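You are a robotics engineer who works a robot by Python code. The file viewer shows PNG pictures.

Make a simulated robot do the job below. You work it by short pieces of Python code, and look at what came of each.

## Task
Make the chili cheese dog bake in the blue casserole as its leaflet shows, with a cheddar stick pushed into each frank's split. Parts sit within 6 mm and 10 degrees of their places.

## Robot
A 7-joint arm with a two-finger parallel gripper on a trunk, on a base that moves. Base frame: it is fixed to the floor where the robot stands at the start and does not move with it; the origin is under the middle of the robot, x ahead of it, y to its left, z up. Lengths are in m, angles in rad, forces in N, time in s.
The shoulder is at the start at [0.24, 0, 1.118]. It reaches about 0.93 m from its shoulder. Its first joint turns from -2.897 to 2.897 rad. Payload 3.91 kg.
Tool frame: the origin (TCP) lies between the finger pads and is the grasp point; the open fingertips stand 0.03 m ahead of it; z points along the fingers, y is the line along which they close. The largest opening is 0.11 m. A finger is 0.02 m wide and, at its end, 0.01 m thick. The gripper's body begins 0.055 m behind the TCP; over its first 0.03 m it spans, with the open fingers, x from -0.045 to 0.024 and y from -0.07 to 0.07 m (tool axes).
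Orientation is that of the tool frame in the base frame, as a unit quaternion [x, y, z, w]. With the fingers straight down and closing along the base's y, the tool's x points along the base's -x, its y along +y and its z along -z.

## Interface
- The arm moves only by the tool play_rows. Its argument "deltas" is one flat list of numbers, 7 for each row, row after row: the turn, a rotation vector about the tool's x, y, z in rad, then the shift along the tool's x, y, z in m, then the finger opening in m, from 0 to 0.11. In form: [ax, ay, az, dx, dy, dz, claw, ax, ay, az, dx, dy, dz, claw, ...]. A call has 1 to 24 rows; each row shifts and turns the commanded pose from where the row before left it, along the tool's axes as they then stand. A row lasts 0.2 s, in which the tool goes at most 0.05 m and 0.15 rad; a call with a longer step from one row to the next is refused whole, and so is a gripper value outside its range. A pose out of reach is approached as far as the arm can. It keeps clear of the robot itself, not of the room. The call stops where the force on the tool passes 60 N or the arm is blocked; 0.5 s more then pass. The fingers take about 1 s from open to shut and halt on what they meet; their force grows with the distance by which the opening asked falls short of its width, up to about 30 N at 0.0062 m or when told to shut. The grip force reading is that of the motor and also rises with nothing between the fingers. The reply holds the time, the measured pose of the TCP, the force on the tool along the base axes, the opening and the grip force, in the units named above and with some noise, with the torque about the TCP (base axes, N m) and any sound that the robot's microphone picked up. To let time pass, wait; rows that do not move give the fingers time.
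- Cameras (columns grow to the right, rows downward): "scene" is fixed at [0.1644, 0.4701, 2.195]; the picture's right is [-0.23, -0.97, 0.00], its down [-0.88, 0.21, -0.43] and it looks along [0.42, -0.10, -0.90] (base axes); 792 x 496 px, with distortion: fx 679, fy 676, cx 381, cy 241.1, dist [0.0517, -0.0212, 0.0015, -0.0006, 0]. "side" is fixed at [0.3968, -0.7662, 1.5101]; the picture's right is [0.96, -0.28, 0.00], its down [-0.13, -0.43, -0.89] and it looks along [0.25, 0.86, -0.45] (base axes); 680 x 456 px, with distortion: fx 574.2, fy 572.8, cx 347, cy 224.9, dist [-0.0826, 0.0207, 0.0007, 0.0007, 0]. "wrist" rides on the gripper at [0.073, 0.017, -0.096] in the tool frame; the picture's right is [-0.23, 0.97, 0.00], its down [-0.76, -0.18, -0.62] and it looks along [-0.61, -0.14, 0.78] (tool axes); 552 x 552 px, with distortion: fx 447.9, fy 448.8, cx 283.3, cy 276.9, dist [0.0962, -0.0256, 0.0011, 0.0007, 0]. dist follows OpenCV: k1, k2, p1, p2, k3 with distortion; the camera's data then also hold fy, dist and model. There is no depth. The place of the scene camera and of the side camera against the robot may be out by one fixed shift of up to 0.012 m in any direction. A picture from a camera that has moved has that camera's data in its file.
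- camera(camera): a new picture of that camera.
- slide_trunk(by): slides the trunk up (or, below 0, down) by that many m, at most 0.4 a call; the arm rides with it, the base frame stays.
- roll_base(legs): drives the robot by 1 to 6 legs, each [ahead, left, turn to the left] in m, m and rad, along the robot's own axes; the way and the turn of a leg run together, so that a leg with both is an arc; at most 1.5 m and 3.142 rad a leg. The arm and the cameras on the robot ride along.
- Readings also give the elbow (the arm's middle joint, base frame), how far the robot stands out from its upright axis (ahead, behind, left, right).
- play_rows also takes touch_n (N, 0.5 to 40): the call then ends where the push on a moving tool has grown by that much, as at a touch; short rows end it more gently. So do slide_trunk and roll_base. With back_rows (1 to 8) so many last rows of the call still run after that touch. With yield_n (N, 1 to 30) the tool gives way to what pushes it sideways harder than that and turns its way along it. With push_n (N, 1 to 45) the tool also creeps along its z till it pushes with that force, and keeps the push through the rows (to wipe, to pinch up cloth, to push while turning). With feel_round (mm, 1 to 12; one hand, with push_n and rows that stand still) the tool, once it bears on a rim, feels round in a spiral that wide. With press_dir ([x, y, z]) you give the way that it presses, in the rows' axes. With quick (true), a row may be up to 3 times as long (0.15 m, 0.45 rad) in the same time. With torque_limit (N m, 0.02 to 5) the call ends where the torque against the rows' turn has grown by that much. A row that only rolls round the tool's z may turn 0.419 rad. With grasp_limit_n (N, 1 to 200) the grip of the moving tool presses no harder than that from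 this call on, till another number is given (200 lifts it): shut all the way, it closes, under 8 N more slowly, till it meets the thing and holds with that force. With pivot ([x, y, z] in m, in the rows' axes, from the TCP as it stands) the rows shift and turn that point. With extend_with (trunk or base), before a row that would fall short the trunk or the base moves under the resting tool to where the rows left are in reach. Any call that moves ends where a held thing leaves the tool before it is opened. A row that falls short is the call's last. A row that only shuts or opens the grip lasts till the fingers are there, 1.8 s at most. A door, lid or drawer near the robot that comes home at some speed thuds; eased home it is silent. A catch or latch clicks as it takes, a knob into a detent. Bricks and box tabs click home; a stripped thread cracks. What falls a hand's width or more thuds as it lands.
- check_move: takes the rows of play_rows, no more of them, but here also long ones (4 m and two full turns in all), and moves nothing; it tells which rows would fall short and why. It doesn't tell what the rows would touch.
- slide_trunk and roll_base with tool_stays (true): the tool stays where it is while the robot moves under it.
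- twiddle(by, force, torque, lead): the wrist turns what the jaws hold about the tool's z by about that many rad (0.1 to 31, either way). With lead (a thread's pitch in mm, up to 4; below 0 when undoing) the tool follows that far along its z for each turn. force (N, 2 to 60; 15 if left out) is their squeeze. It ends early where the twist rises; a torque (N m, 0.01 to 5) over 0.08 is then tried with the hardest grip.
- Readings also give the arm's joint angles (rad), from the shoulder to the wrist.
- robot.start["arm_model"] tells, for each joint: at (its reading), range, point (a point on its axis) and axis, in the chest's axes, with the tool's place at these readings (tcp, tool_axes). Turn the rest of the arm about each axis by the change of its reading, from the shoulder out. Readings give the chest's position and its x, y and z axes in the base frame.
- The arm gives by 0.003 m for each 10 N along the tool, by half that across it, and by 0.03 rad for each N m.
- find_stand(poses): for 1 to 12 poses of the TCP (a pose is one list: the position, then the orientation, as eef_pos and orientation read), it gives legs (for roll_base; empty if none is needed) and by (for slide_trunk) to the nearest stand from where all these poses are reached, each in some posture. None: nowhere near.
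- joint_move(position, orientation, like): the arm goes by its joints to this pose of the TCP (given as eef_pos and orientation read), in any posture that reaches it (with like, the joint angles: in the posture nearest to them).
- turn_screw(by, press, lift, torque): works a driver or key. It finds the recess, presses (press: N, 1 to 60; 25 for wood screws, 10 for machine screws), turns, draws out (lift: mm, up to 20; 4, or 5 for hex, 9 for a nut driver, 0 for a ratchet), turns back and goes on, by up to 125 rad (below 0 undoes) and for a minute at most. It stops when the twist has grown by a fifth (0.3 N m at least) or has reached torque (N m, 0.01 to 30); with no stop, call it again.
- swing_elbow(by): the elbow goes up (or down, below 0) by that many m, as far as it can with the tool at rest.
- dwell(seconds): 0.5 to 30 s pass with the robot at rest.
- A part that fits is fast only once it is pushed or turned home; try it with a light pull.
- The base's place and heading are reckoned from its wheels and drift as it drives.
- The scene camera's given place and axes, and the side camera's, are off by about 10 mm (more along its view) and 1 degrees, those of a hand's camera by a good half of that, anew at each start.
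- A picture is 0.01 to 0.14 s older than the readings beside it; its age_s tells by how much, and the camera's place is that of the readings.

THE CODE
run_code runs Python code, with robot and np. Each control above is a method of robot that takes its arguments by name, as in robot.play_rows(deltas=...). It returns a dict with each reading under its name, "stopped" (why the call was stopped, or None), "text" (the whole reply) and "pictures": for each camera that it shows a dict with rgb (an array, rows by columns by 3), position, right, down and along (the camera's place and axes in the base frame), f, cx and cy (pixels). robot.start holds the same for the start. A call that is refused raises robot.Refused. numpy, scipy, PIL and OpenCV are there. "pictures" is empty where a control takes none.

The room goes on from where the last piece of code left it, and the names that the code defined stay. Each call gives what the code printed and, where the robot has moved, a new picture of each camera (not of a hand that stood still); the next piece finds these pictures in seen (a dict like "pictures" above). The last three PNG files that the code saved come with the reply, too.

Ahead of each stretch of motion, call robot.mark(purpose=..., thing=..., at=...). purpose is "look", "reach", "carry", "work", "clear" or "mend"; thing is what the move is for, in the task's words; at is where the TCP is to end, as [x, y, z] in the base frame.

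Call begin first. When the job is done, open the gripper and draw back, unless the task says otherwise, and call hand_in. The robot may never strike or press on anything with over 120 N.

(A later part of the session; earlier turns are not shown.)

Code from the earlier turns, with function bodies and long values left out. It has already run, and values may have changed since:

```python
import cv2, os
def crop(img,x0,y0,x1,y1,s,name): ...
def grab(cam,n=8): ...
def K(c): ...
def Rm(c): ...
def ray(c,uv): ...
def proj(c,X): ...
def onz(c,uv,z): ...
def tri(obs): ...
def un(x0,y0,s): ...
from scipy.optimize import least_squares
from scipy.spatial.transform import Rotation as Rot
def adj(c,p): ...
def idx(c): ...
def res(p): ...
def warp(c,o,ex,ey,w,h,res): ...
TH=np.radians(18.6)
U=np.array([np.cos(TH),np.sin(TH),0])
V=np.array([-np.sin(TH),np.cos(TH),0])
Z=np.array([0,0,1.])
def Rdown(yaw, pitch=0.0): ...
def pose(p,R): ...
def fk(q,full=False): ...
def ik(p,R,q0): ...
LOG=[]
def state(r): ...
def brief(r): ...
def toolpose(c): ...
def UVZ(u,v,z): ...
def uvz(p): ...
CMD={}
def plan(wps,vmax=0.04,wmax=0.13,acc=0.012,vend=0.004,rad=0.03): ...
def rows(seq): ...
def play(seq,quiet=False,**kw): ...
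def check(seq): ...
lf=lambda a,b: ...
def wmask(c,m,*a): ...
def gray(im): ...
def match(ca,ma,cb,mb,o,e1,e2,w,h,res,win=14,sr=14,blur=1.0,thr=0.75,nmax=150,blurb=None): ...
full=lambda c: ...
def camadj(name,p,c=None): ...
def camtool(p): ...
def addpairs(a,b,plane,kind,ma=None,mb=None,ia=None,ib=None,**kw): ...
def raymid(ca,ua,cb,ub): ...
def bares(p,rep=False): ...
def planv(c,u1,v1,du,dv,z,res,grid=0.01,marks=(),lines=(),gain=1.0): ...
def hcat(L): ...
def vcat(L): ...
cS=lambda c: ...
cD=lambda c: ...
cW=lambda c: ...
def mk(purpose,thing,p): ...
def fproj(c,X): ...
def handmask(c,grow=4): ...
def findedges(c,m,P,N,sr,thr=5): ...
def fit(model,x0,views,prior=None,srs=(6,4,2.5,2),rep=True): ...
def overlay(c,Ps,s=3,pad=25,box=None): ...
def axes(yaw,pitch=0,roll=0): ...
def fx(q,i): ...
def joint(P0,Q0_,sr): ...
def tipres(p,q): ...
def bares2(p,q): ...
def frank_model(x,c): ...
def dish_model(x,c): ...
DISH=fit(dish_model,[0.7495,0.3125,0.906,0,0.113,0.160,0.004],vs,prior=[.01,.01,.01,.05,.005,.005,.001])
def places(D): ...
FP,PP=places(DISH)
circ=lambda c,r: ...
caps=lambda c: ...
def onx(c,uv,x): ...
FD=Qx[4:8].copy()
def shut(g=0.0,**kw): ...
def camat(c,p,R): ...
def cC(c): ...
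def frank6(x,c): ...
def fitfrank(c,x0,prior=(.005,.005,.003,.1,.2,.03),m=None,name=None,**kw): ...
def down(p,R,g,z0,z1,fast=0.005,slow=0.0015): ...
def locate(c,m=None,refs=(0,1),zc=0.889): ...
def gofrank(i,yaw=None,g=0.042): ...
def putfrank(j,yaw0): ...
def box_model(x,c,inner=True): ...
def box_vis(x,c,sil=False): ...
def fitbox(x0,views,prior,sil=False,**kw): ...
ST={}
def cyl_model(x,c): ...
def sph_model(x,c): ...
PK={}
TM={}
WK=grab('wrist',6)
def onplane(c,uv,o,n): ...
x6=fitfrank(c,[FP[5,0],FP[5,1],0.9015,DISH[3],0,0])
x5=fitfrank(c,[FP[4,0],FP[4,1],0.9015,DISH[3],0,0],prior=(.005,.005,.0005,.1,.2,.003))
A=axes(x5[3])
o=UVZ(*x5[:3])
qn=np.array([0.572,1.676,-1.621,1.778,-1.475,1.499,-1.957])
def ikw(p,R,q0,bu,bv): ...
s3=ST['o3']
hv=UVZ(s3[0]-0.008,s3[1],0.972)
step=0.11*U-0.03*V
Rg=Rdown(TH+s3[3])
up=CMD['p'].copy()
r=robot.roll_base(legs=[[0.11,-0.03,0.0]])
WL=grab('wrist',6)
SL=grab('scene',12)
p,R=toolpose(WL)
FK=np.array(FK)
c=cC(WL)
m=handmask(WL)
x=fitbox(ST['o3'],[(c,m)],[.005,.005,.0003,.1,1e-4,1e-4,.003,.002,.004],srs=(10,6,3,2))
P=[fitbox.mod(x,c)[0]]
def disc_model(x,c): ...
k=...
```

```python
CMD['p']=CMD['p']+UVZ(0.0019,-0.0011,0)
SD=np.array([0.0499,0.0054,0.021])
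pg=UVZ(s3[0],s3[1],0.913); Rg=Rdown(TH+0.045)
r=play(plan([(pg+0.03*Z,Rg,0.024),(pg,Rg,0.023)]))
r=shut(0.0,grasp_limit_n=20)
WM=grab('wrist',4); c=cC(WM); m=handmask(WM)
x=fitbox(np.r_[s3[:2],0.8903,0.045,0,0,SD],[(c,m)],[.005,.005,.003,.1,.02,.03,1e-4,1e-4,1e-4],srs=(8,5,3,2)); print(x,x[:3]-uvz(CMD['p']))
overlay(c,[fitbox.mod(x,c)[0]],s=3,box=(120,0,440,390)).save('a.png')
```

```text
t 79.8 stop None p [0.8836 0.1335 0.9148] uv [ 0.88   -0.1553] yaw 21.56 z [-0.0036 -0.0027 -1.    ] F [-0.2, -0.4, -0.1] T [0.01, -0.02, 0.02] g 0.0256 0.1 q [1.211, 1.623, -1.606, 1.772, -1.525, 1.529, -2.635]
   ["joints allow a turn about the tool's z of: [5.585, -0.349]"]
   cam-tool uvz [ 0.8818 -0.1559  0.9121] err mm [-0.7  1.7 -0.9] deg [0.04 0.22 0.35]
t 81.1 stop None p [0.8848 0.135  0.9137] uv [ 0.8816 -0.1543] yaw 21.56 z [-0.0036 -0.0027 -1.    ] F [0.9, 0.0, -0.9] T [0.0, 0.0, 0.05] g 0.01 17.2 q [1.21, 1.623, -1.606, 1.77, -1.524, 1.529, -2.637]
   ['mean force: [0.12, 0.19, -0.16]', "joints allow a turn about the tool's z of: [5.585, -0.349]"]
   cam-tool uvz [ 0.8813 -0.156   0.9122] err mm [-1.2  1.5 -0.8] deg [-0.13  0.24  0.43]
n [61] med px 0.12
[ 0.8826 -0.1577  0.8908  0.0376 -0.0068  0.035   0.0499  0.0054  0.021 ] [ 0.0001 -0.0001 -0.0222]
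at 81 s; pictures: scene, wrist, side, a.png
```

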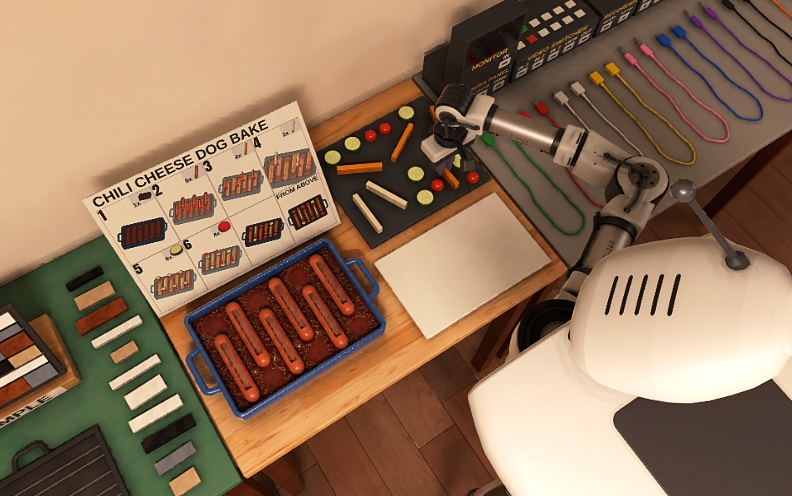

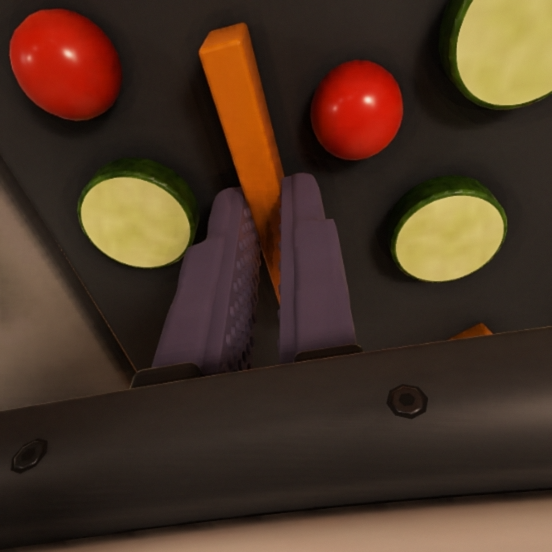

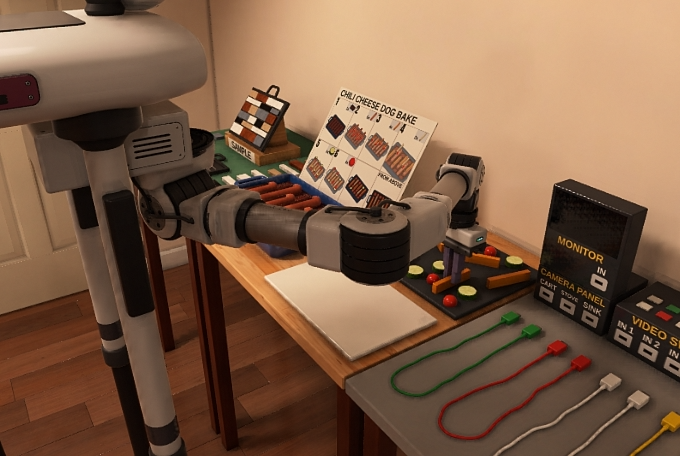

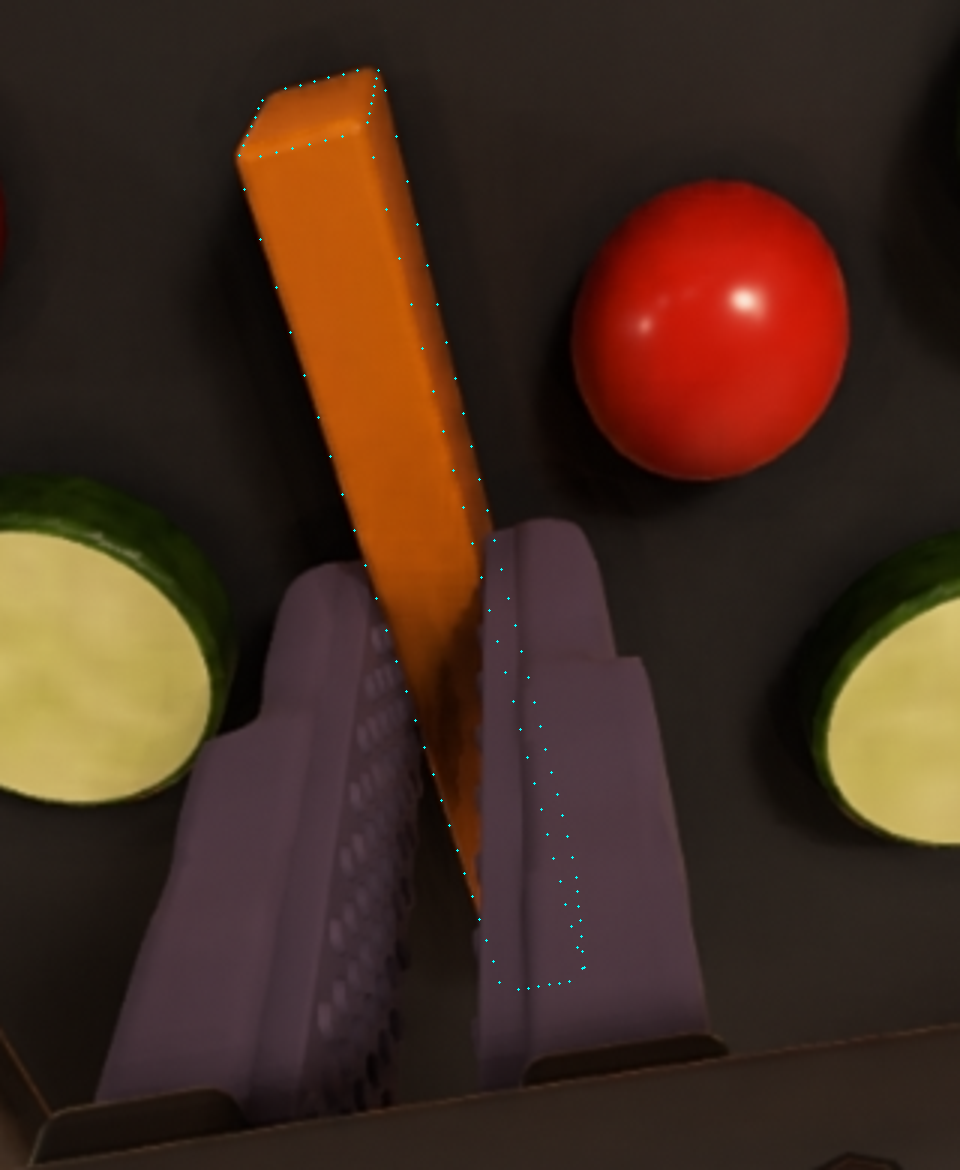

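```python
def stick_in_hand(w,x0,prior=(.004,.004,.002,.03,.01,.003)):
    c=cC(w); m=handmask(w); x=fitbox(np.r_[x0,SD],[(c,m)],list(prior)+[1e-4]*3,srs=(6,4,3,2))
    A=axes(x[3],x[5],x[4]); return CMD['R'].T@(UVZ(*x[:3])-CMD['p']),CMD['R'].T@A,x
def stickmask(c,ih,grow=5):
    o=CMD['p']+CMD['R']@ih[0]; A=CMD['R']@ih[1]
    C=np.array([o+A@np.array([a*SD[0],b*SD[1],-k*SD[2]]) for a in(-1,1) for b in(-1,1) for k in(0,1)])
    m=np.zeros((552,552),np.uint8); cv2.fillConvexPoly(m,cv2.convexHull(fproj(c,C).astype(np.int32)),1)
    return ((1-cv2.dilate(m,np.ones((2*grow+1,)*2,np.uint8)))*255).astype(np.uint8)
def tool_for(ih,u,v,ztop,yaw):
    """tool pose that puts the held stick's top centre at u,v,ztop, level, along yaw"""
    R=axes(yaw)@ih[1].T; return UVZ(u,v,ztop)-R@ih[0],R
ih=stick_in_hand(WM,np.r_[s3[:2],0.8903,0.045,0,0]); print(ih)
IH=(ih[0],CMD['R'].T@axes(0.045))
j=5; ph,Rh=tool_for(IH,FK[j,0],FK[j,1],0.9485,FK[j,3]); print(uvz(ph))
mk('carry','orange cheddar stick',ph-0.024*Z)
up=CMD['p'].copy(); up[2]=0.995; hv=ph.copy(); hv[2]=0.995
r=play(plan([(up,CMD['R'],0),(hv,Rh,0),(ph,Rh,0)],rad=0.04))
def look_split(j,ih,flip=0,name='a.png'):
    w=grab('wrist',6); c=cC(w); m=handmask(w)&stickmask(c,ih)
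    x=fitfrank(c,FK[j],prior=(.004,.004,.0007,.05,.01,.002),m=m,srs=(10,7,4,2.5,2))
    o=uvz(CMD['p']+CMD['R']@ih[0]); A=CMD['R']@ih[1]; ys=np.arctan2(A[:,0]@V,A[:,0]@U)
    xs=np.r_[o,ys,0,0,SD]; P,T=box_model(xs,c)
    overlay(c,[frank6(x,c)[0][fit.E[0][0]],P[box_vis(xs,c)]],s=3,box=(120,0,440,390)).save(name)
    print('frank',x,'minus stick mm',np.round((x[:2]-o[:2])*1e3,2),'deg',round(np.degrees((x[3]-ys+np.pi/2)%np.pi-np.pi/2),2)); return x,w
x,WN=look_split(j,IH)
```

```text
n [62] med px 0.12
(array([-0.0001, -0.0002,  0.0224]), array([[-0.9994, -0.0073, -0.0351],
       [-0.0075,  1.    ,  0.0062],
       [ 0.0351,  0.0065, -0.9994]]), array([ 0.8826, -0.1577,  0.8906,  0.0375, -0.0065,  0.0351,  0.0499,  0.0054,  0.021 ]))
[0.7726 0.195  0.9709]
t 85.0 stop None p [0.6669 0.4305 0.9715] uv [0.7694 0.1953] yaw 19.23 z [ 0.0003 -0.002  -1.    ] F [-0.3, 0.1, -0.5] T [0.01, 0.03, -0.01] g 0.01 17.3 q [0.595, 1.798, -1.534, 2.094, -1.354, 1.492, -1.658]
   ["joints allow a turn about the tool's z of: [4.712, -1.222]"]
   cam-tool uvz [0.7708 0.195  0.9711] err mm [-1.7  0.1  0.2] deg [-0.19  0.1   0.08]
n [25] med px 0.05
frank [0.7727 0.1958 0.9014 0.0114 0.0182 0.0001] minus stick mm [-0.01  1.04] deg 0.12
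at 85 s; pictures: scene, wrist, side, a.png
```

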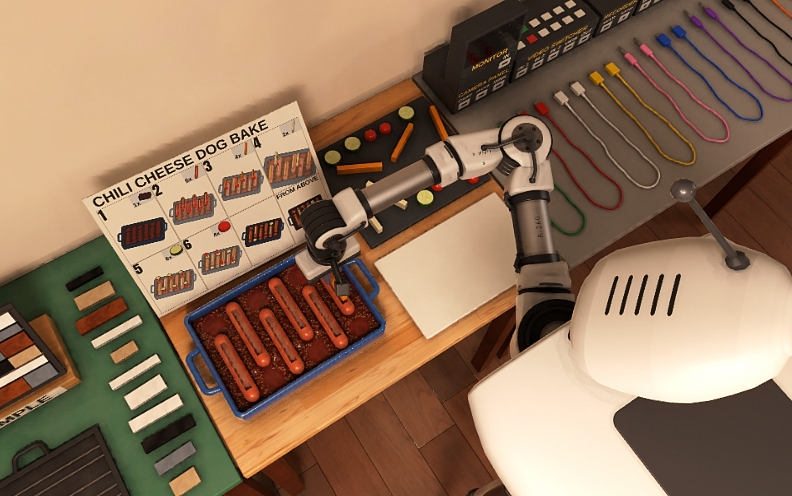

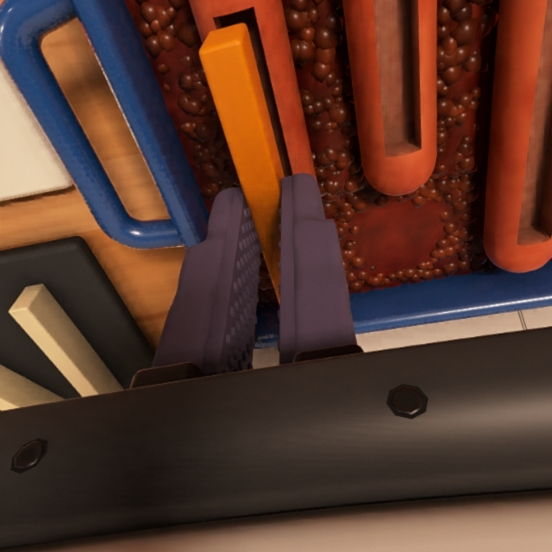

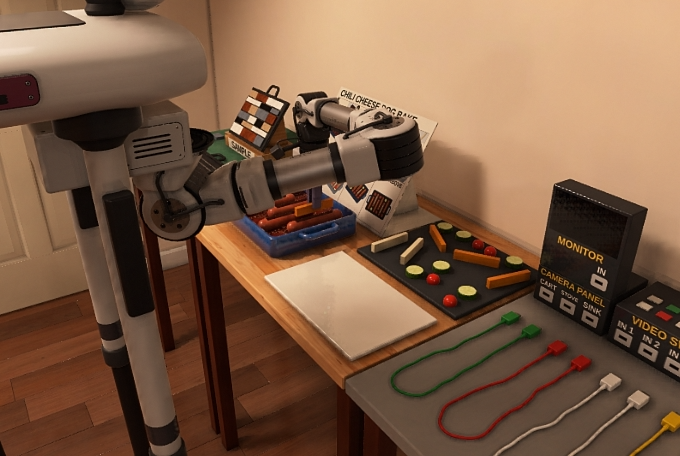

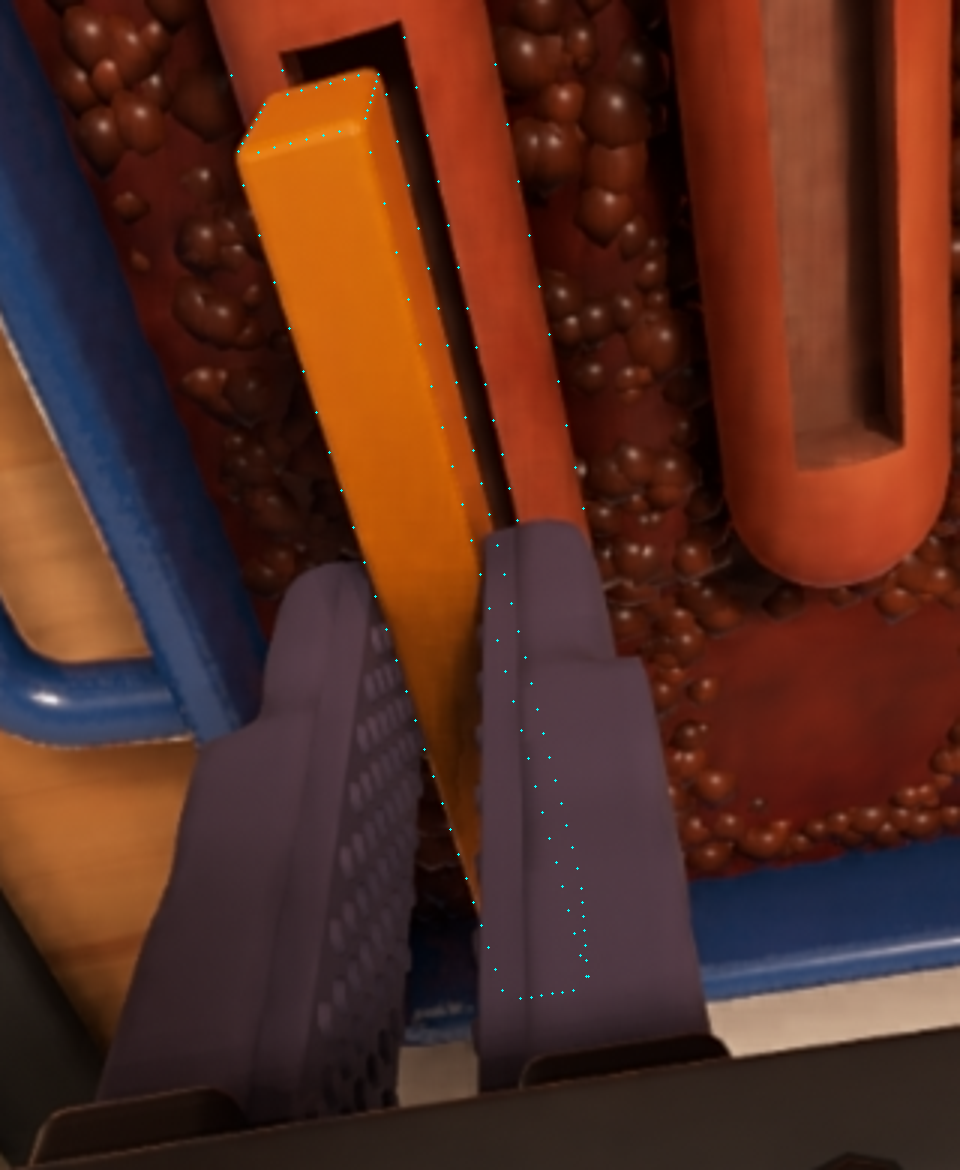

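```python
def fit(model,x0,views,prior=None,srs=(6,4,2.5,2),rep=True,start=None):
    x=np.array(x0 if start is None else start,float)
    for sr in srs:
        E=[findedges(c,m,model(x,c),None,sr*(1 if c['f']<500 else 0.5)+0.5) for c,m in views]; sc_=max(1,sr/3)
        def f(y):
            e=np.concatenate([(((fproj(c,model(y,c)[0])-q)*n).sum(1))[ok]/0.4 for (c,m),(ok,q,n) in zip(views,E)]); f.e=e
            e=np.sign(e)*sc_*np.sqrt(np.log1p((e/sc_)**2))*0.5
            return e if prior is None else np.r_[e,(y-np.array(x0))/np.array(prior)]
        so=least_squares(f,x,x_scale=0.001); x=so.x; f(x)
    if rep: print('n',[int(e[0].sum()) for e in E],'med px',round(float(np.median(np.abs(f.e)))*0.4,2))
    fit.E=E; return x
c=cC(WN); k=un(120,0,3); q=uvz(onz(c,[k(280,53),k(401,21)],0.914)); print(q,q.mean(0)+[0.053,0,0])
ih=stick_in_hand(WN,np.r_[uvz(CMD['p']+CMD['R']@IH[0]),FK[5,3],0,0]); print(ih[0],ih[2])
m=handmask(WN)&stickmask(c,IH,3)
x=fitfrank(c,np.r_[q.mean(0)[:2]+[0.053,0.0005],FK[5,2:]],prior=(.004,.004,.0007,.05,.01,.002),m=m); print(x)
P=[frank6(x,c)[0][fit.E[0][0]]]
x5=fitfrank(c,FK[4]+[0.003,0,0,0,0,0],prior=(.004,.004,.0007,.05,.01,.002),m=m,srs=(10,7,4,2)); print(x5,FK[4]); P.append(frank6(x5,c)[0][fit.E[0][0]])
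x4=fitfrank(c,FK[3]+[0.003,0,0,0,0,0],prior=(.004,.004,.0007,.05,.01,.002),m=m,srs=(10,7,4,2)); print(x4,FK[3]); P.append(frank6(x4,c)[0][fit.E[0][0]])
overlay(c,P,s=3,box=(120,0,552,390)).save('a.png')
```

```text
[[0.7214 0.189  0.914 ]
 [0.7214 0.2014 0.914 ]] [0.7744 0.1952 0.914 ]
n [60] med px 0.22
[ 0.0001 -0.0002  0.0223] [ 0.7725  0.1948  0.9486  0.0079 -0.0007  0.0003  0.0499  0.0054  0.021 ]
n [31] med px 0.09
[0.7744 0.1958 0.9012 0.0118 0.0131 0.0001]
n [60] med px 0.3
[ 0.7228  0.2417  0.9018  0.0099  0.0053 -0.0007] [0.7214 0.2409 0.901  0.0082 0.0077 0.    ]
n [45] med px 0.09
[ 0.7736  0.2905  0.901   0.0136 -0.012  -0.    ] [ 0.7716  0.2893  0.901   0.0134 -0.0103  0.    ]
at 85 s; pictures: a.png
```

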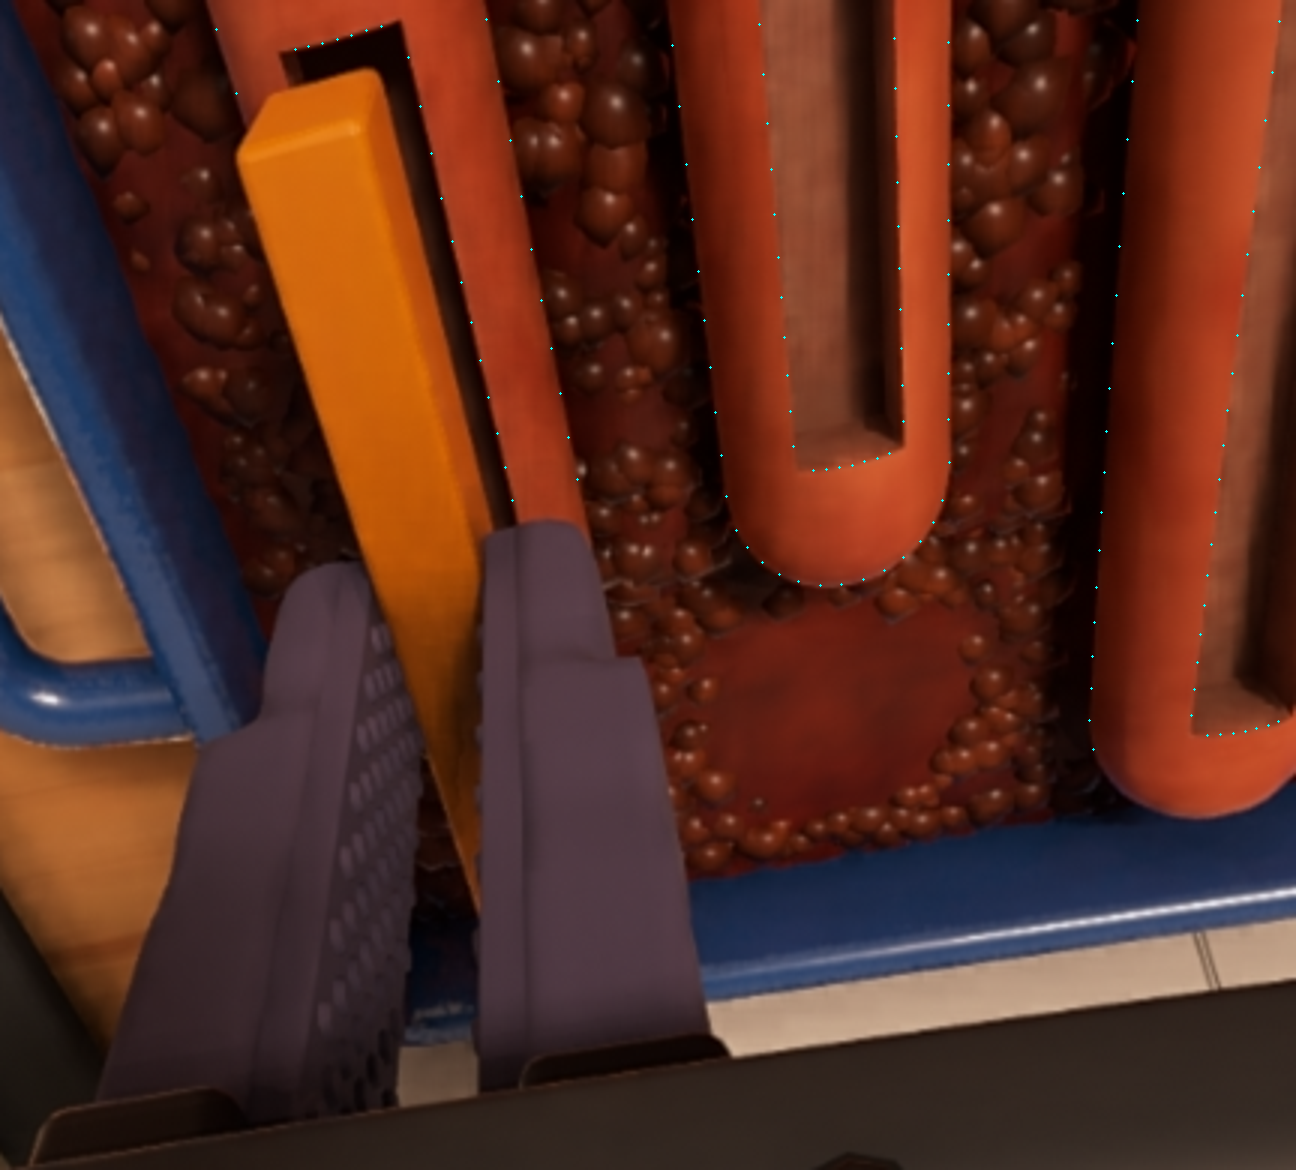

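```python
def look_split(j,ih,x0,name='a.png'):
    w=grab('wrist',6); c=cC(w); m=handmask(w)&stickmask(c,ih,3)
    x=fitfrank(c,x0,prior=(.004,.004,.0007,.02,.01,.002),m=m,srs=(10,7,4,2.5,2))
    o=uvz(CMD['p']+CMD['R']@ih[0]); A=CMD['R']@ih[1]; ys=np.arctan2(A[:,0]@V,A[:,0]@U)
    xs=np.r_[o,ys,0,0,SD]; P,T=box_model(xs,c)
    overlay(c,[frank6(x,c)[0][fit.E[0][0]],P[box_vis(xs,c)]],s=3,box=(120,0,440,390)).save(name)
    print('frank',x,'minus stick mm',np.round((x[:2]-o[:2])*1e3,2),'deg',round(np.degrees((x[3]-ys+np.pi/2)%np.pi-np.pi/2),2)); return x,w
mk('work','orange cheddar stick',ph-0.024*Z)
p1,R1=tool_for(IH,x[0],x[1]-0.0002,0.9375,x[3])
r=play(plan([(p1,R1,0)],acc=0.005,vend=0.002))
x,WO=look_split(5,IH,x)
```

```text
t 86.3 stop None p [0.6682 0.4323 0.9611] uv [0.7712 0.1966] yaw 19.23 z [-0.0013 -0.0043 -1.    ] F [0.1, -0.3, 0.0] T [-0.01, 0.01, -0.01] g 0.01 17.5 q [0.59, 1.785, -1.559, 2.093, -1.375, 1.478, -1.658]
   ["joints allow a turn about the tool's z of: [4.712, -1.222]"]
   cam-tool uvz [0.771  0.1956 0.9597] err mm [-3.2 -0.1 -0.2] deg [-0.22  0.2  -0.12]
n [24] med px 0.06
frank [0.7743 0.1962 0.9014 0.015  0.0143 0.0002] minus stick mm [-0.1   0.58] deg 0.19
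at 86 s; pictures: scene, wrist, side, a.png
```

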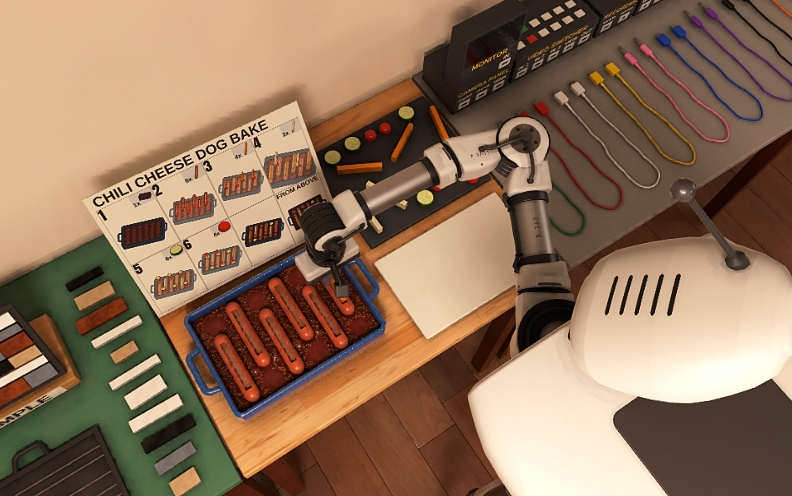

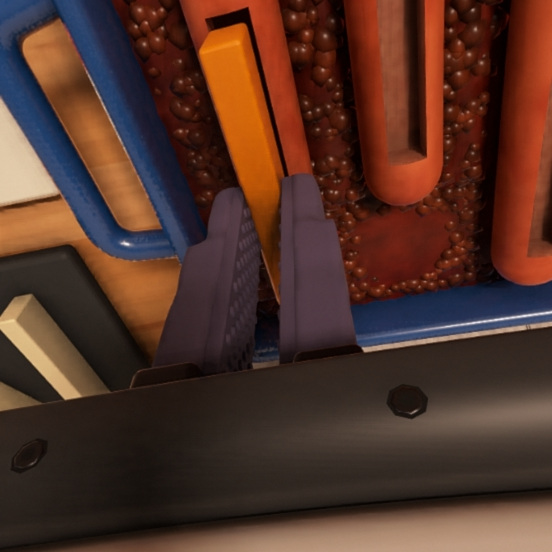

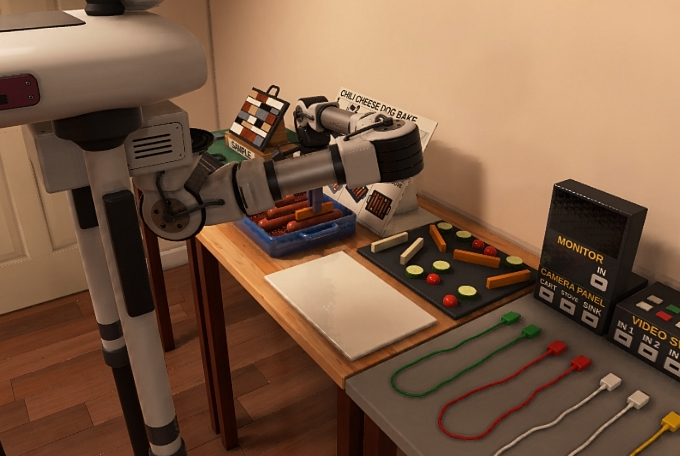

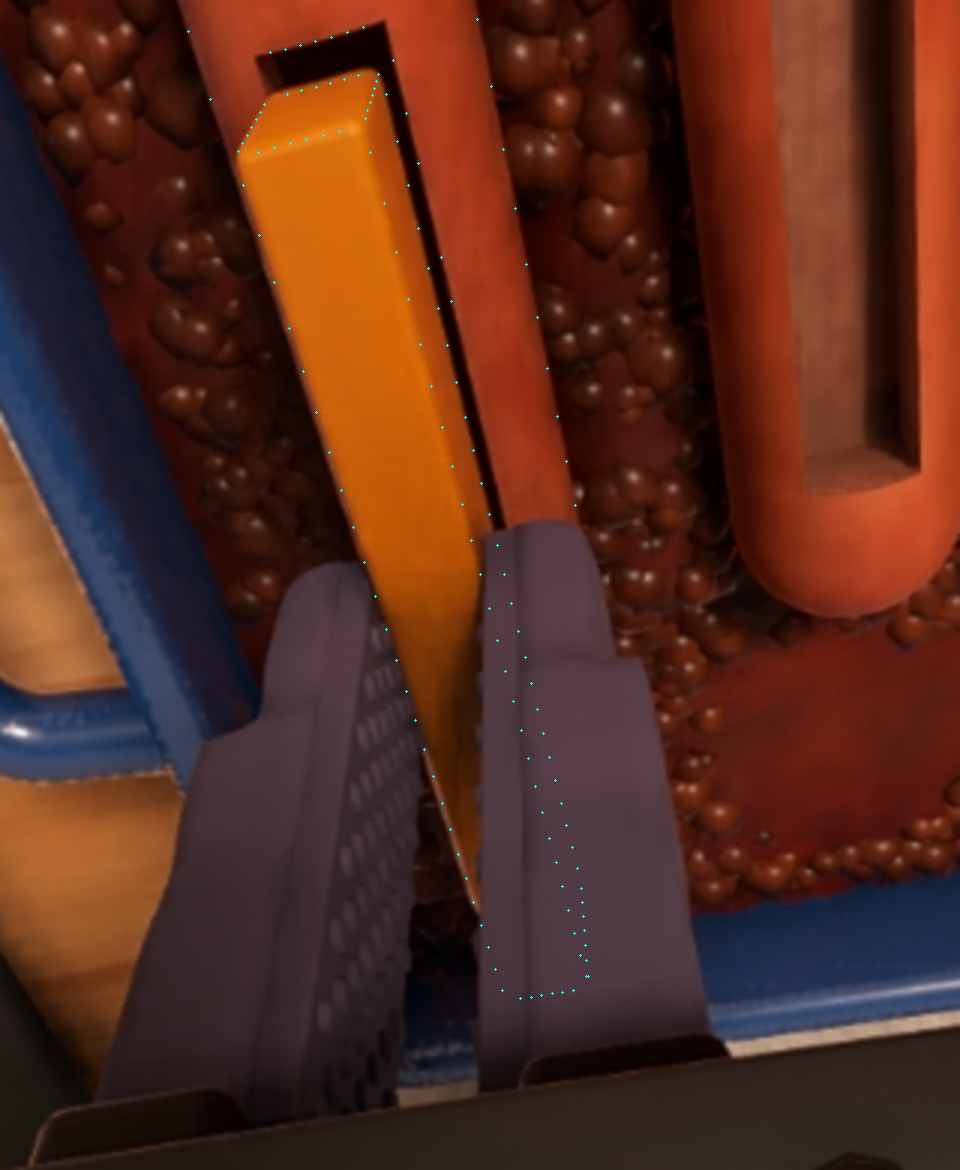

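```python
p1,R1=tool_for(IH,x[0],x[1]-0.0003,0.9375,x[3]-0.001)
def pushseq(p,R,z1,st=0.0012):
    z0=CMD['p'][2]; n=int(np.ceil((z0-z1)/st)); return [(np.r_[p[:2],z0+(z1-z0)*k/n],R,0) for k in range(1,n+1)]
r=play(pushseq(p1,R1,0.941),touch_n=8); print(r['text'])
if r['stopped']: CMD['p']=np.r_[p1[:2],(toolpose(r['pictures']['wrist'])[0][2]+r['eef_pos'][2]-0.001)/2+0.0003]; CMD['R']=R1
print(uvz(CMD['p']))
x,WP=look_split(5,IH,x)
```

```text
t 89.9 stop stopped in row 16: the force on the tool changed by as much as was asked; the commanded pose now lies on the row's line, as far along as the tool got p [0.6683 0.4348 0.9479] uv [0.7721 0.1989] yaw 19.7 z [-0.0003  0.002  -1.    ] F [-0.1, -1.3, 0.7] T [-0.01, 0.04, -0.03] g 0.01 17.4 q [0.588, 1.766, -1.585, 2.1, -1.408, 1.456, -1.66]
   ["joints allow a turn about the tool's z of: [4.712, -1.222]", "stopped in row 16: the force on the tool changed by as much as was asked; the commanded pose now lies on the row's line, as far along as the tool got"]
   cam-tool uvz [0.7717 0.1969 0.9453] err mm [-2.4  0.9  4.3] deg [0.19 0.04 0.37]
time_s: 89.9
eef_pos: [0.6683, 0.4348, 0.9479]
orientation: [-0.171, 0.985, 0.001, 0.0]
force: [-0.1, -1.3, 0.7]
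torque: [-0.01, 0.04, -0.03]
grip_width: 0.01
gripper_force: 17.4
joint angles: [0.588, 1.766, -1.585, 2.1, -1.408, 1.456, -1.66]
elbow: [0.7248, 0.0784, 1.1826]
joints allow a turn about the tool's z of: [4.712, -1.222]
trunk travel left (down, up): [-0.632, 0.051]
robot x, y, heading: [0.1514, 0.0554, 0.321]
stands out: [0.658, 0.34, 0.34, 0.34]
chest position: [0.2787, 0.1035, 1.116]
chest axes: [[0.9481, 0.3181, 0.0001], [-0.3181, 0.9481, 0.0], [-0.0001, -0.0001, 1.0]]
stopped in row 16: the force on the tool changed by as much as was asked; the commanded pose now lies on the row's line, as far along as the tool got
Traceback (most recent call last):
  File "code36", line 6, in <module>
    if r['stopped']: CMD['p']=np.r_[p1[:2],(toolpose(r['pictures']['wrist'])[0][2]+r['eef_pos'][2]-0.001)/2+0.0003]; CMD['R']=R1
                                                     ~~~~~~~~~~~~~^^^^^^^^^
KeyError: 'wrist'
at 90 s; pictures: scene, wrist, side
```

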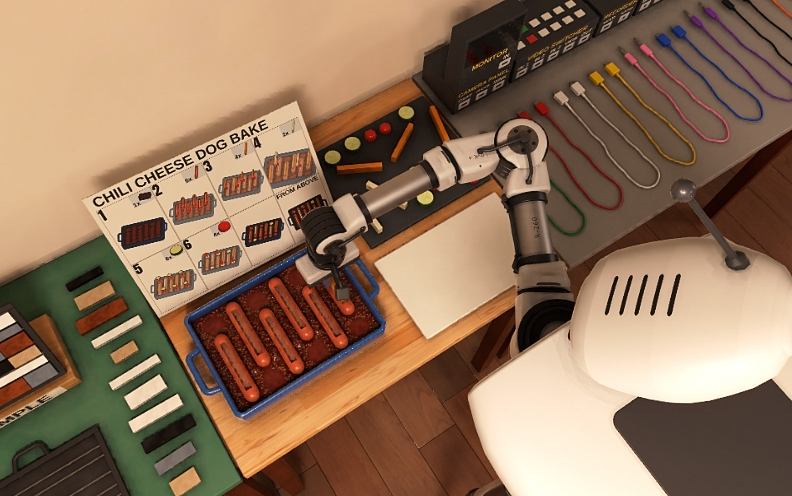

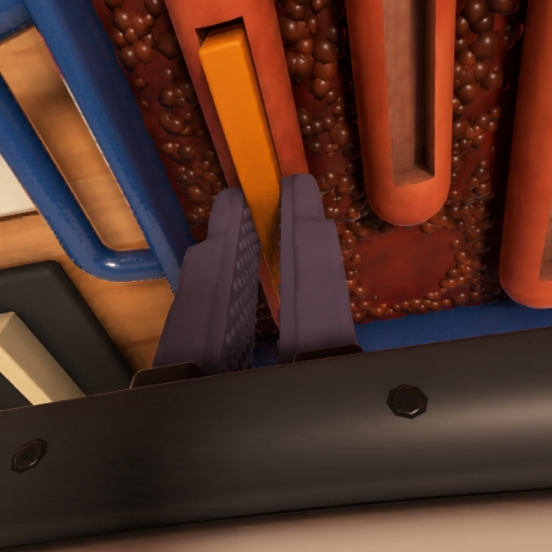

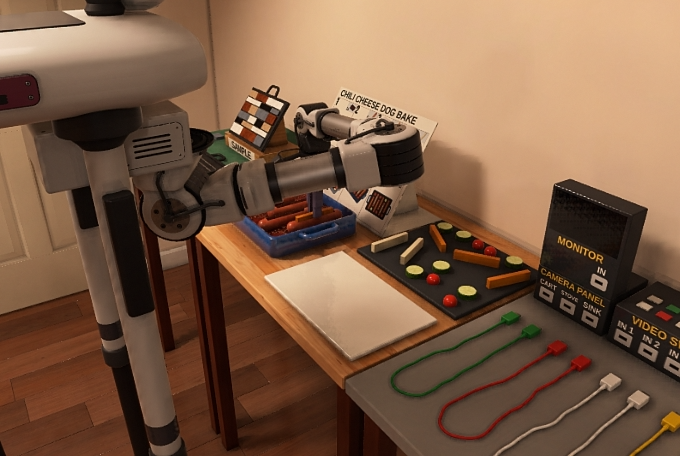

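```python
CMD['p']=np.r_[p1[:2],0.9466]; CMD['R']=R1
def both(x0,name):
    w=grab('wrist',6); c=cC(w); ih=stick_in_hand(w,np.r_[uvz(CMD['p']+CMD['R']@IH[0]),x0[3]+FLIP,0,0],prior=(.0005,.004,.002,.03,.01,.02))
    m=handmask(w)&stickmask(c,ih,3); x=fitfrank(c,x0,prior=(.002,.004,.004,.02,.01,.01),m=m,srs=(8,5,3,2))
    overlay(c,[frank6(x,c)[0][fit.E[0][0]]],s=3,box=(120,0,440,390)).save(name)
    print('stick',ih[2][:6],'in hand',ih[0],'\nfrank',x,'stick top over frank centre',ih[2][2]-x[2]); return x,w
FLIP=0
x,WP=both(x,'a.png')
r=play([(CMD['p']+Z*k*0.001,R1,0) for k in (1,2,3,3,3)])
x2,WQ=both(x,'b.png')
```

```text
n [62] med px 0.23
n [29] med px 0.05
stick [ 0.7748  0.1959  0.9244  0.0156 -0.0209 -0.0125] in hand [-0.0007 -0.0002  0.0222] 
frank [0.7737 0.1958 0.9034 0.0128 0.0135 0.0008] stick top over frank centre 0.020938644740073342
t 91.4 stop None p [0.6682 0.4336 0.9504] uv [0.7716 0.1978] yaw 19.7 z [-0.0023  0.0016 -1.    ] F [0.3, 0.3, -0.8] T [0.02, -0.02, 0.01] g 0.01 17.6 q [0.59, 1.77, -1.58, 2.1, -1.401, 1.461, -1.662]
   ['mean force: [0.22, -0.26, -0.31]', "joints allow a turn about the tool's z of: [4.712, -1.222]"]
   cam-tool uvz [0.7714 0.1958 0.9482] err mm [-2.8 -0.2 -1.4] deg [0.24 0.14 0.22]
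n [59] med px 0.16
n [28] med px 0.05
stick [ 0.7743  0.1958  0.927   0.0183 -0.0087 -0.023 ] in hand [-0.0002 -0.0002  0.0226] 
frank [0.7739 0.1958 0.9038 0.0148 0.0136 0.0014] stick top over frank centre 0.02318745794614374
at 91 s; pictures: scene, wrist, side, a.png, b.png
```

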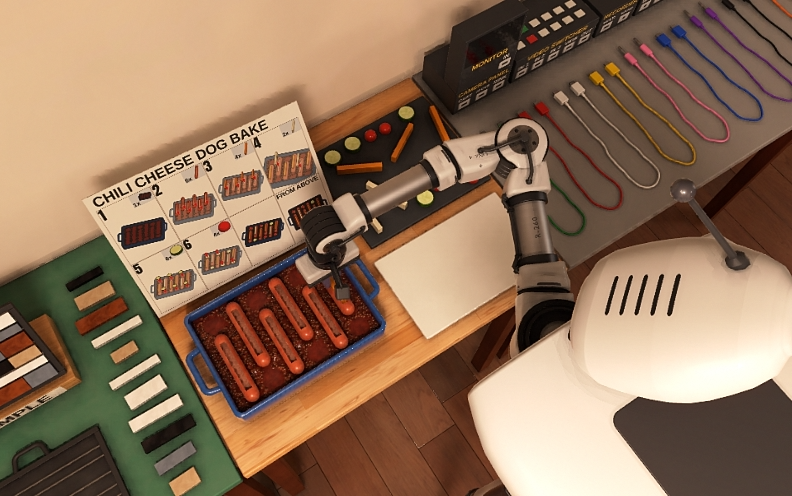

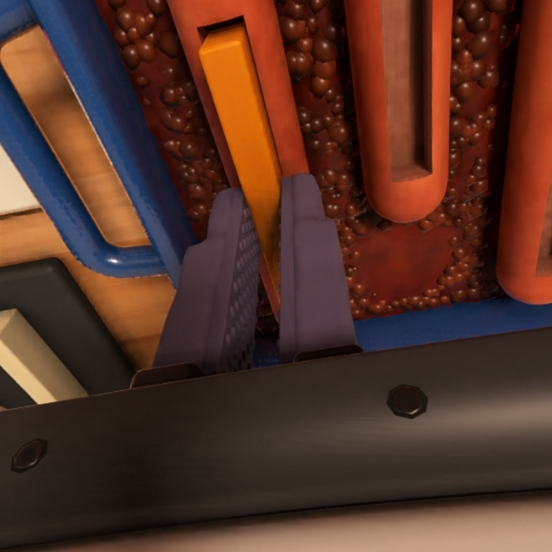

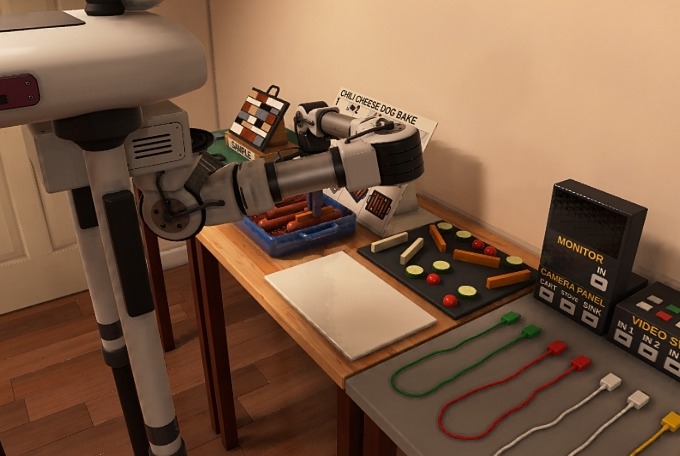

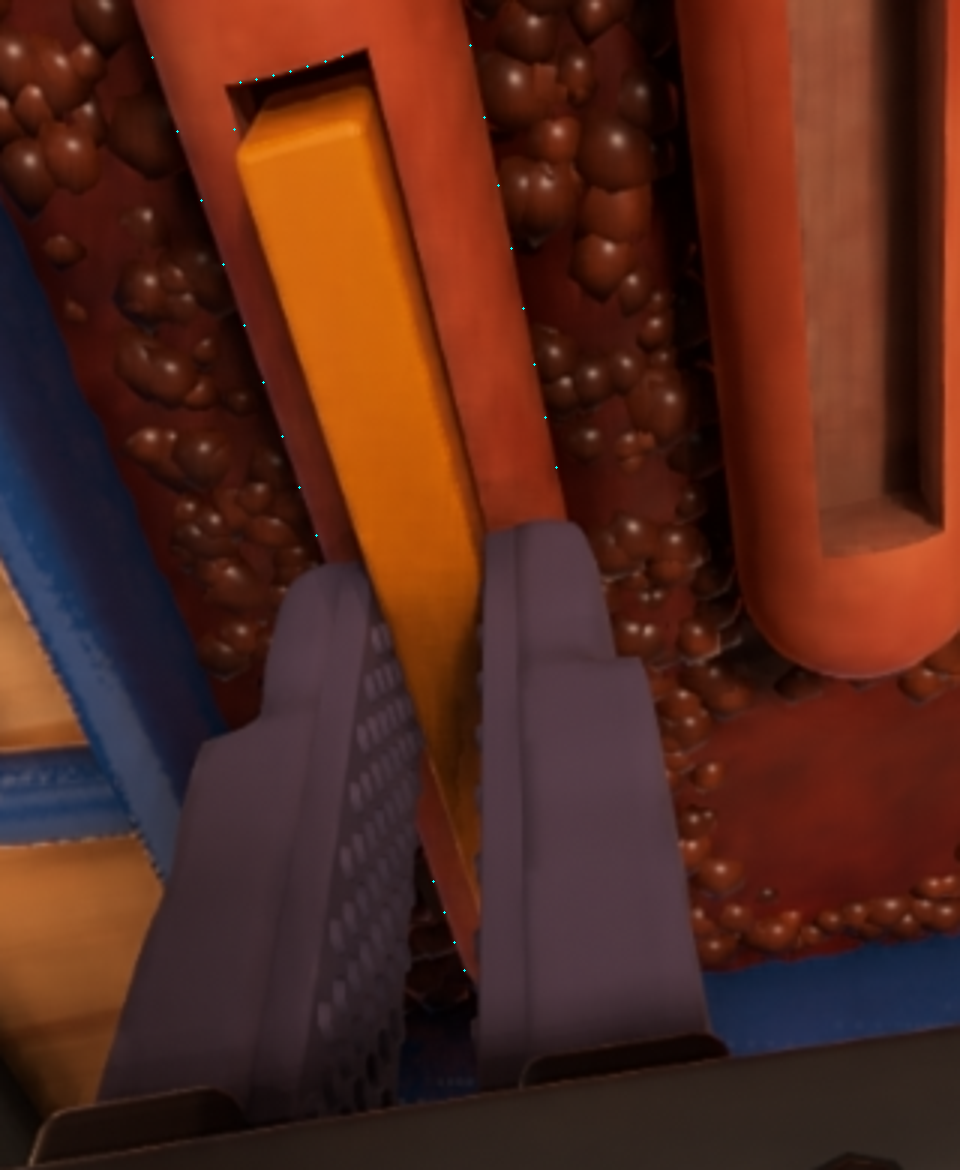

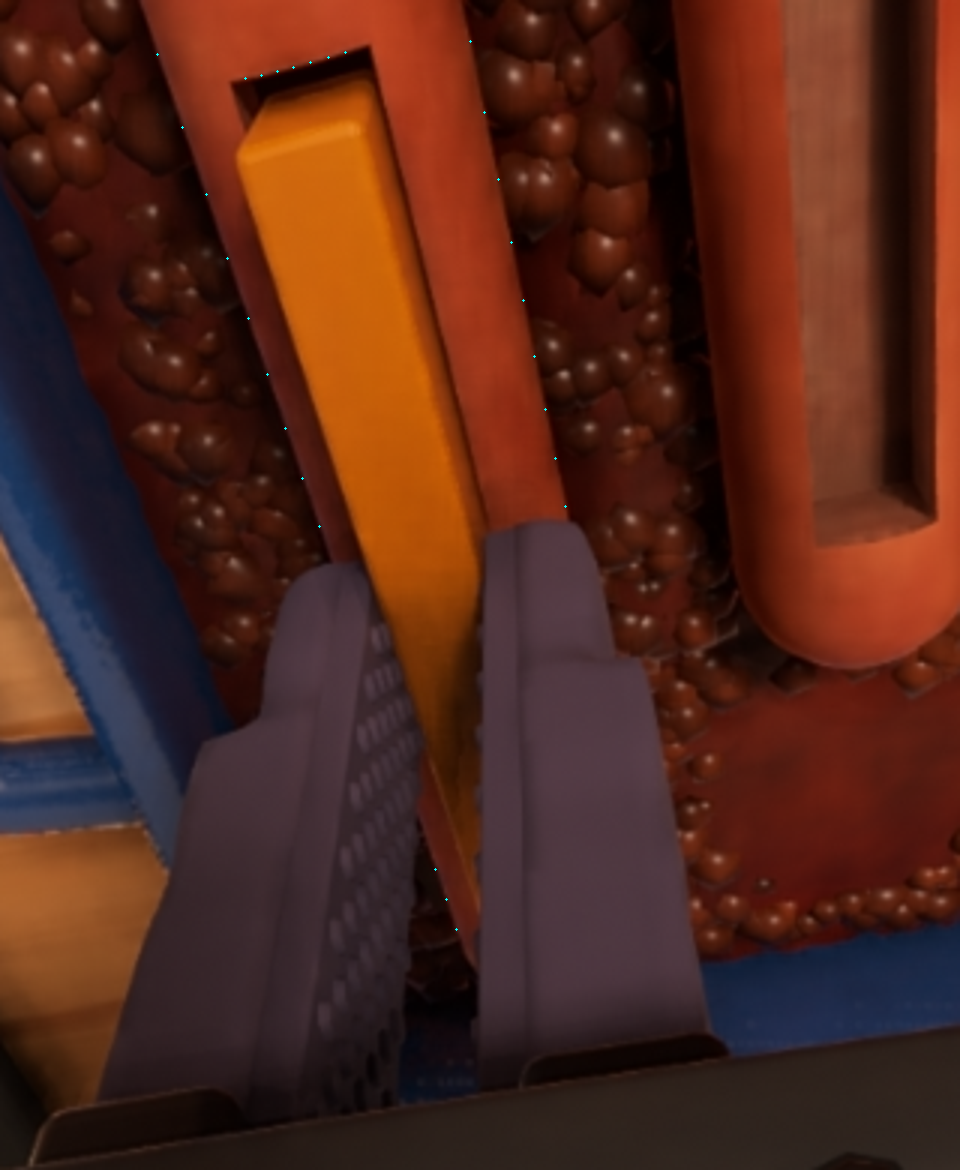

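```python
mk('work','orange cheddar stick',np.r_[p1[:2],0.946])
zs=[0.953,0.957,0.959,0.957,0.954,0.951,0.949,0.9478]
r=play([(np.r_[p1[:2],z],R1,0) for z in zs],grasp_limit_n=30)
r=robot.play_rows(deltas=[0,0,0,0,0,0,0]*8,push_n=20); print(r['text'])
w=grab('wrist',3); print(uvz(toolpose(w)[0]))
```

```text
t 93.3 stop None p [0.6675 0.4319 0.9479] uv [0.7704 0.1964] yaw 19.7 z [-0.0023  0.0016 -1.    ] F [-0.5, 0.8, -0.1] T [0.01, -0.02, 0.04] g 0.0099 28.8 q [0.588, 1.768, -1.583, 2.098, -1.405, 1.459, -1.663]
   ["joints allow a turn about the tool's z of: [4.712, -1.222]"]
   cam-tool uvz [0.7719 0.1957 0.9469] err mm [-2.3 -0.3 -0.9] deg [0.17 0.14 0.28]
time_s: 95.1
eef_pos: [0.6685, 0.4334, 0.9462]
orientation: [-0.171, 0.985, 0.002, -0.001]
force: [1.0, -1.0, 22.0]
mean force: [0.56, -0.97, 17.24]
torque: [-0.13, 0.16, 0.0]
grip_width: 0.0099
gripper_force: 29.0
joint angles: [0.586, 1.763, -1.588, 2.094, -1.408, 1.456, -1.665]
elbow: [0.7269, 0.0793, 1.1854]
joints allow a turn about the tool's z of: [4.712, -1.222]
trunk travel left (down, up): [-0.632, 0.051]
robot x, y, heading: [0.1514, 0.0554, 0.321]
stands out: [0.659, 0.34, 0.34, 0.34]
chest position: [0.2782, 0.104, 1.1165]
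chest axes: [[0.9481, 0.318, 0.0014], [-0.318, 0.9481, 0.0005], [-0.0011, -0.0009, 1.0]]
[0.773  0.1967 0.9454]
at 95 s; pictures: scene, wrist, side
```

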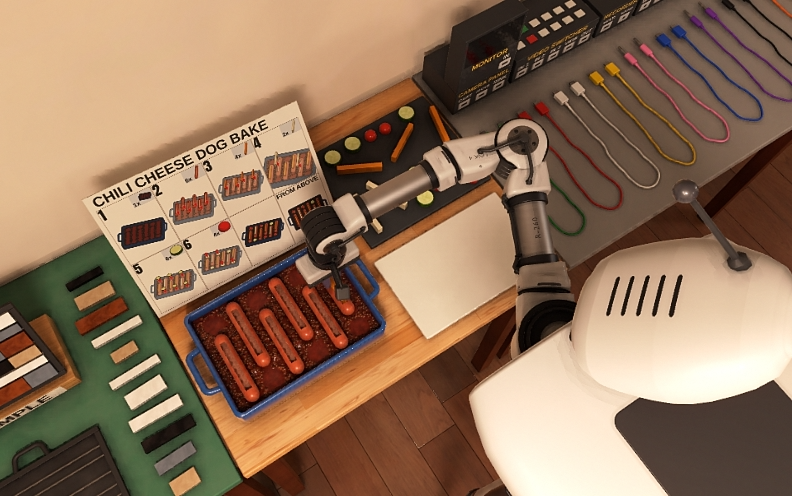

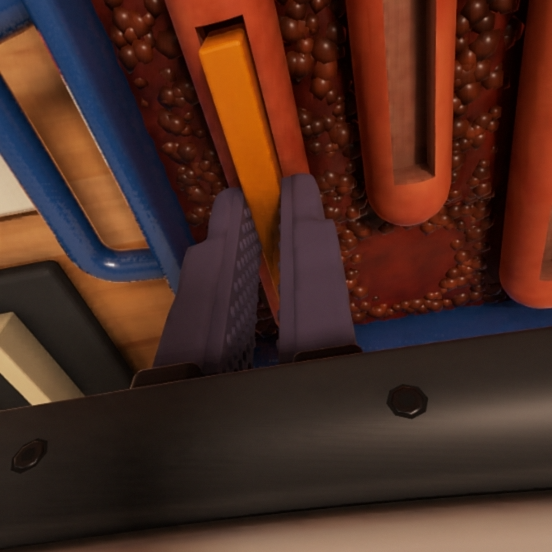

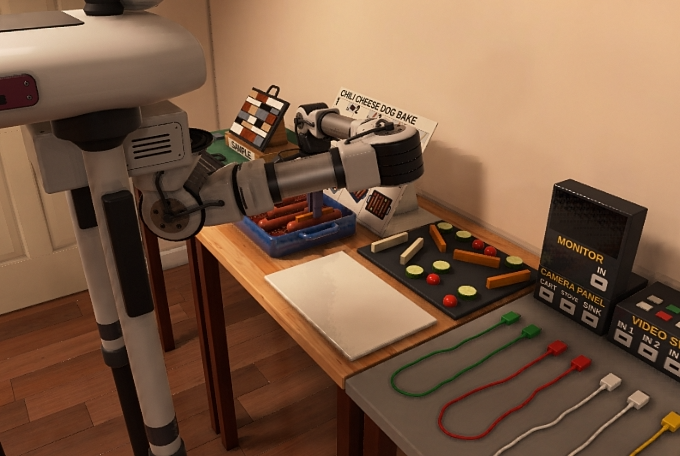

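```python
WR=grab('wrist',4)
CMD['p']=np.r_[p1[:2],0.9395]
r=play([(CMD['p']+Z*k*0.001,R1,0) for k in (2,4,6,6,6)]); WS=grab('wrist',4)
print(r['text'])
```

```text
t 96.2 stop None p [0.6685 0.4335 0.9464] uv [0.7719 0.1976] yaw 19.7 z [-0.0023  0.0016 -1.    ] F [0.8, 0.1, 6.9] T [-0.03, 0.03, -0.01] g 0.0099 29.8 q [0.588, 1.766, -1.587, 2.098, -1.407, 1.456, -1.663]
   ['mean force: [0.66, -0.13, 6.99]', "joints allow a turn about the tool's z of: [4.712, -1.222]"]
   cam-tool uvz [0.7731 0.1969 0.9456] err mm [-1.1  0.8  0.1] deg [0.12 0.11 0.39]
time_s: 96.2
eef_pos: [0.6685, 0.4335, 0.9464]
orientation: [-0.171, 0.985, 0.001, -0.001]
force: [0.8, 0.1, 6.9]
mean force: [0.66, -0.13, 6.99]
torque: [-0.03, 0.03, -0.01]
grip_width: 0.0099
gripper_force: 29.8
joint angles: [0.588, 1.766, -1.587, 2.098, -1.407, 1.456, -1.663]
elbow: [0.7268, 0.0767, 1.1888]
joints allow a turn about the tool's z of: [4.712, -1.222]
trunk travel left (down, up): [-0.632, 0.051]
robot x, y, heading: [0.1514, 0.0554, 0.321]
stands out: [0.659, 0.34, 0.34, 0.34]
chest position: [0.2794, 0.103, 1.116]
chest axes: [[0.9481, 0.3181, 0.0005], [-0.3181, 0.9481, 0.0002], [-0.0004, -0.0003, 1.0]]
at 96 s; pictures: scene, wrist, side
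```

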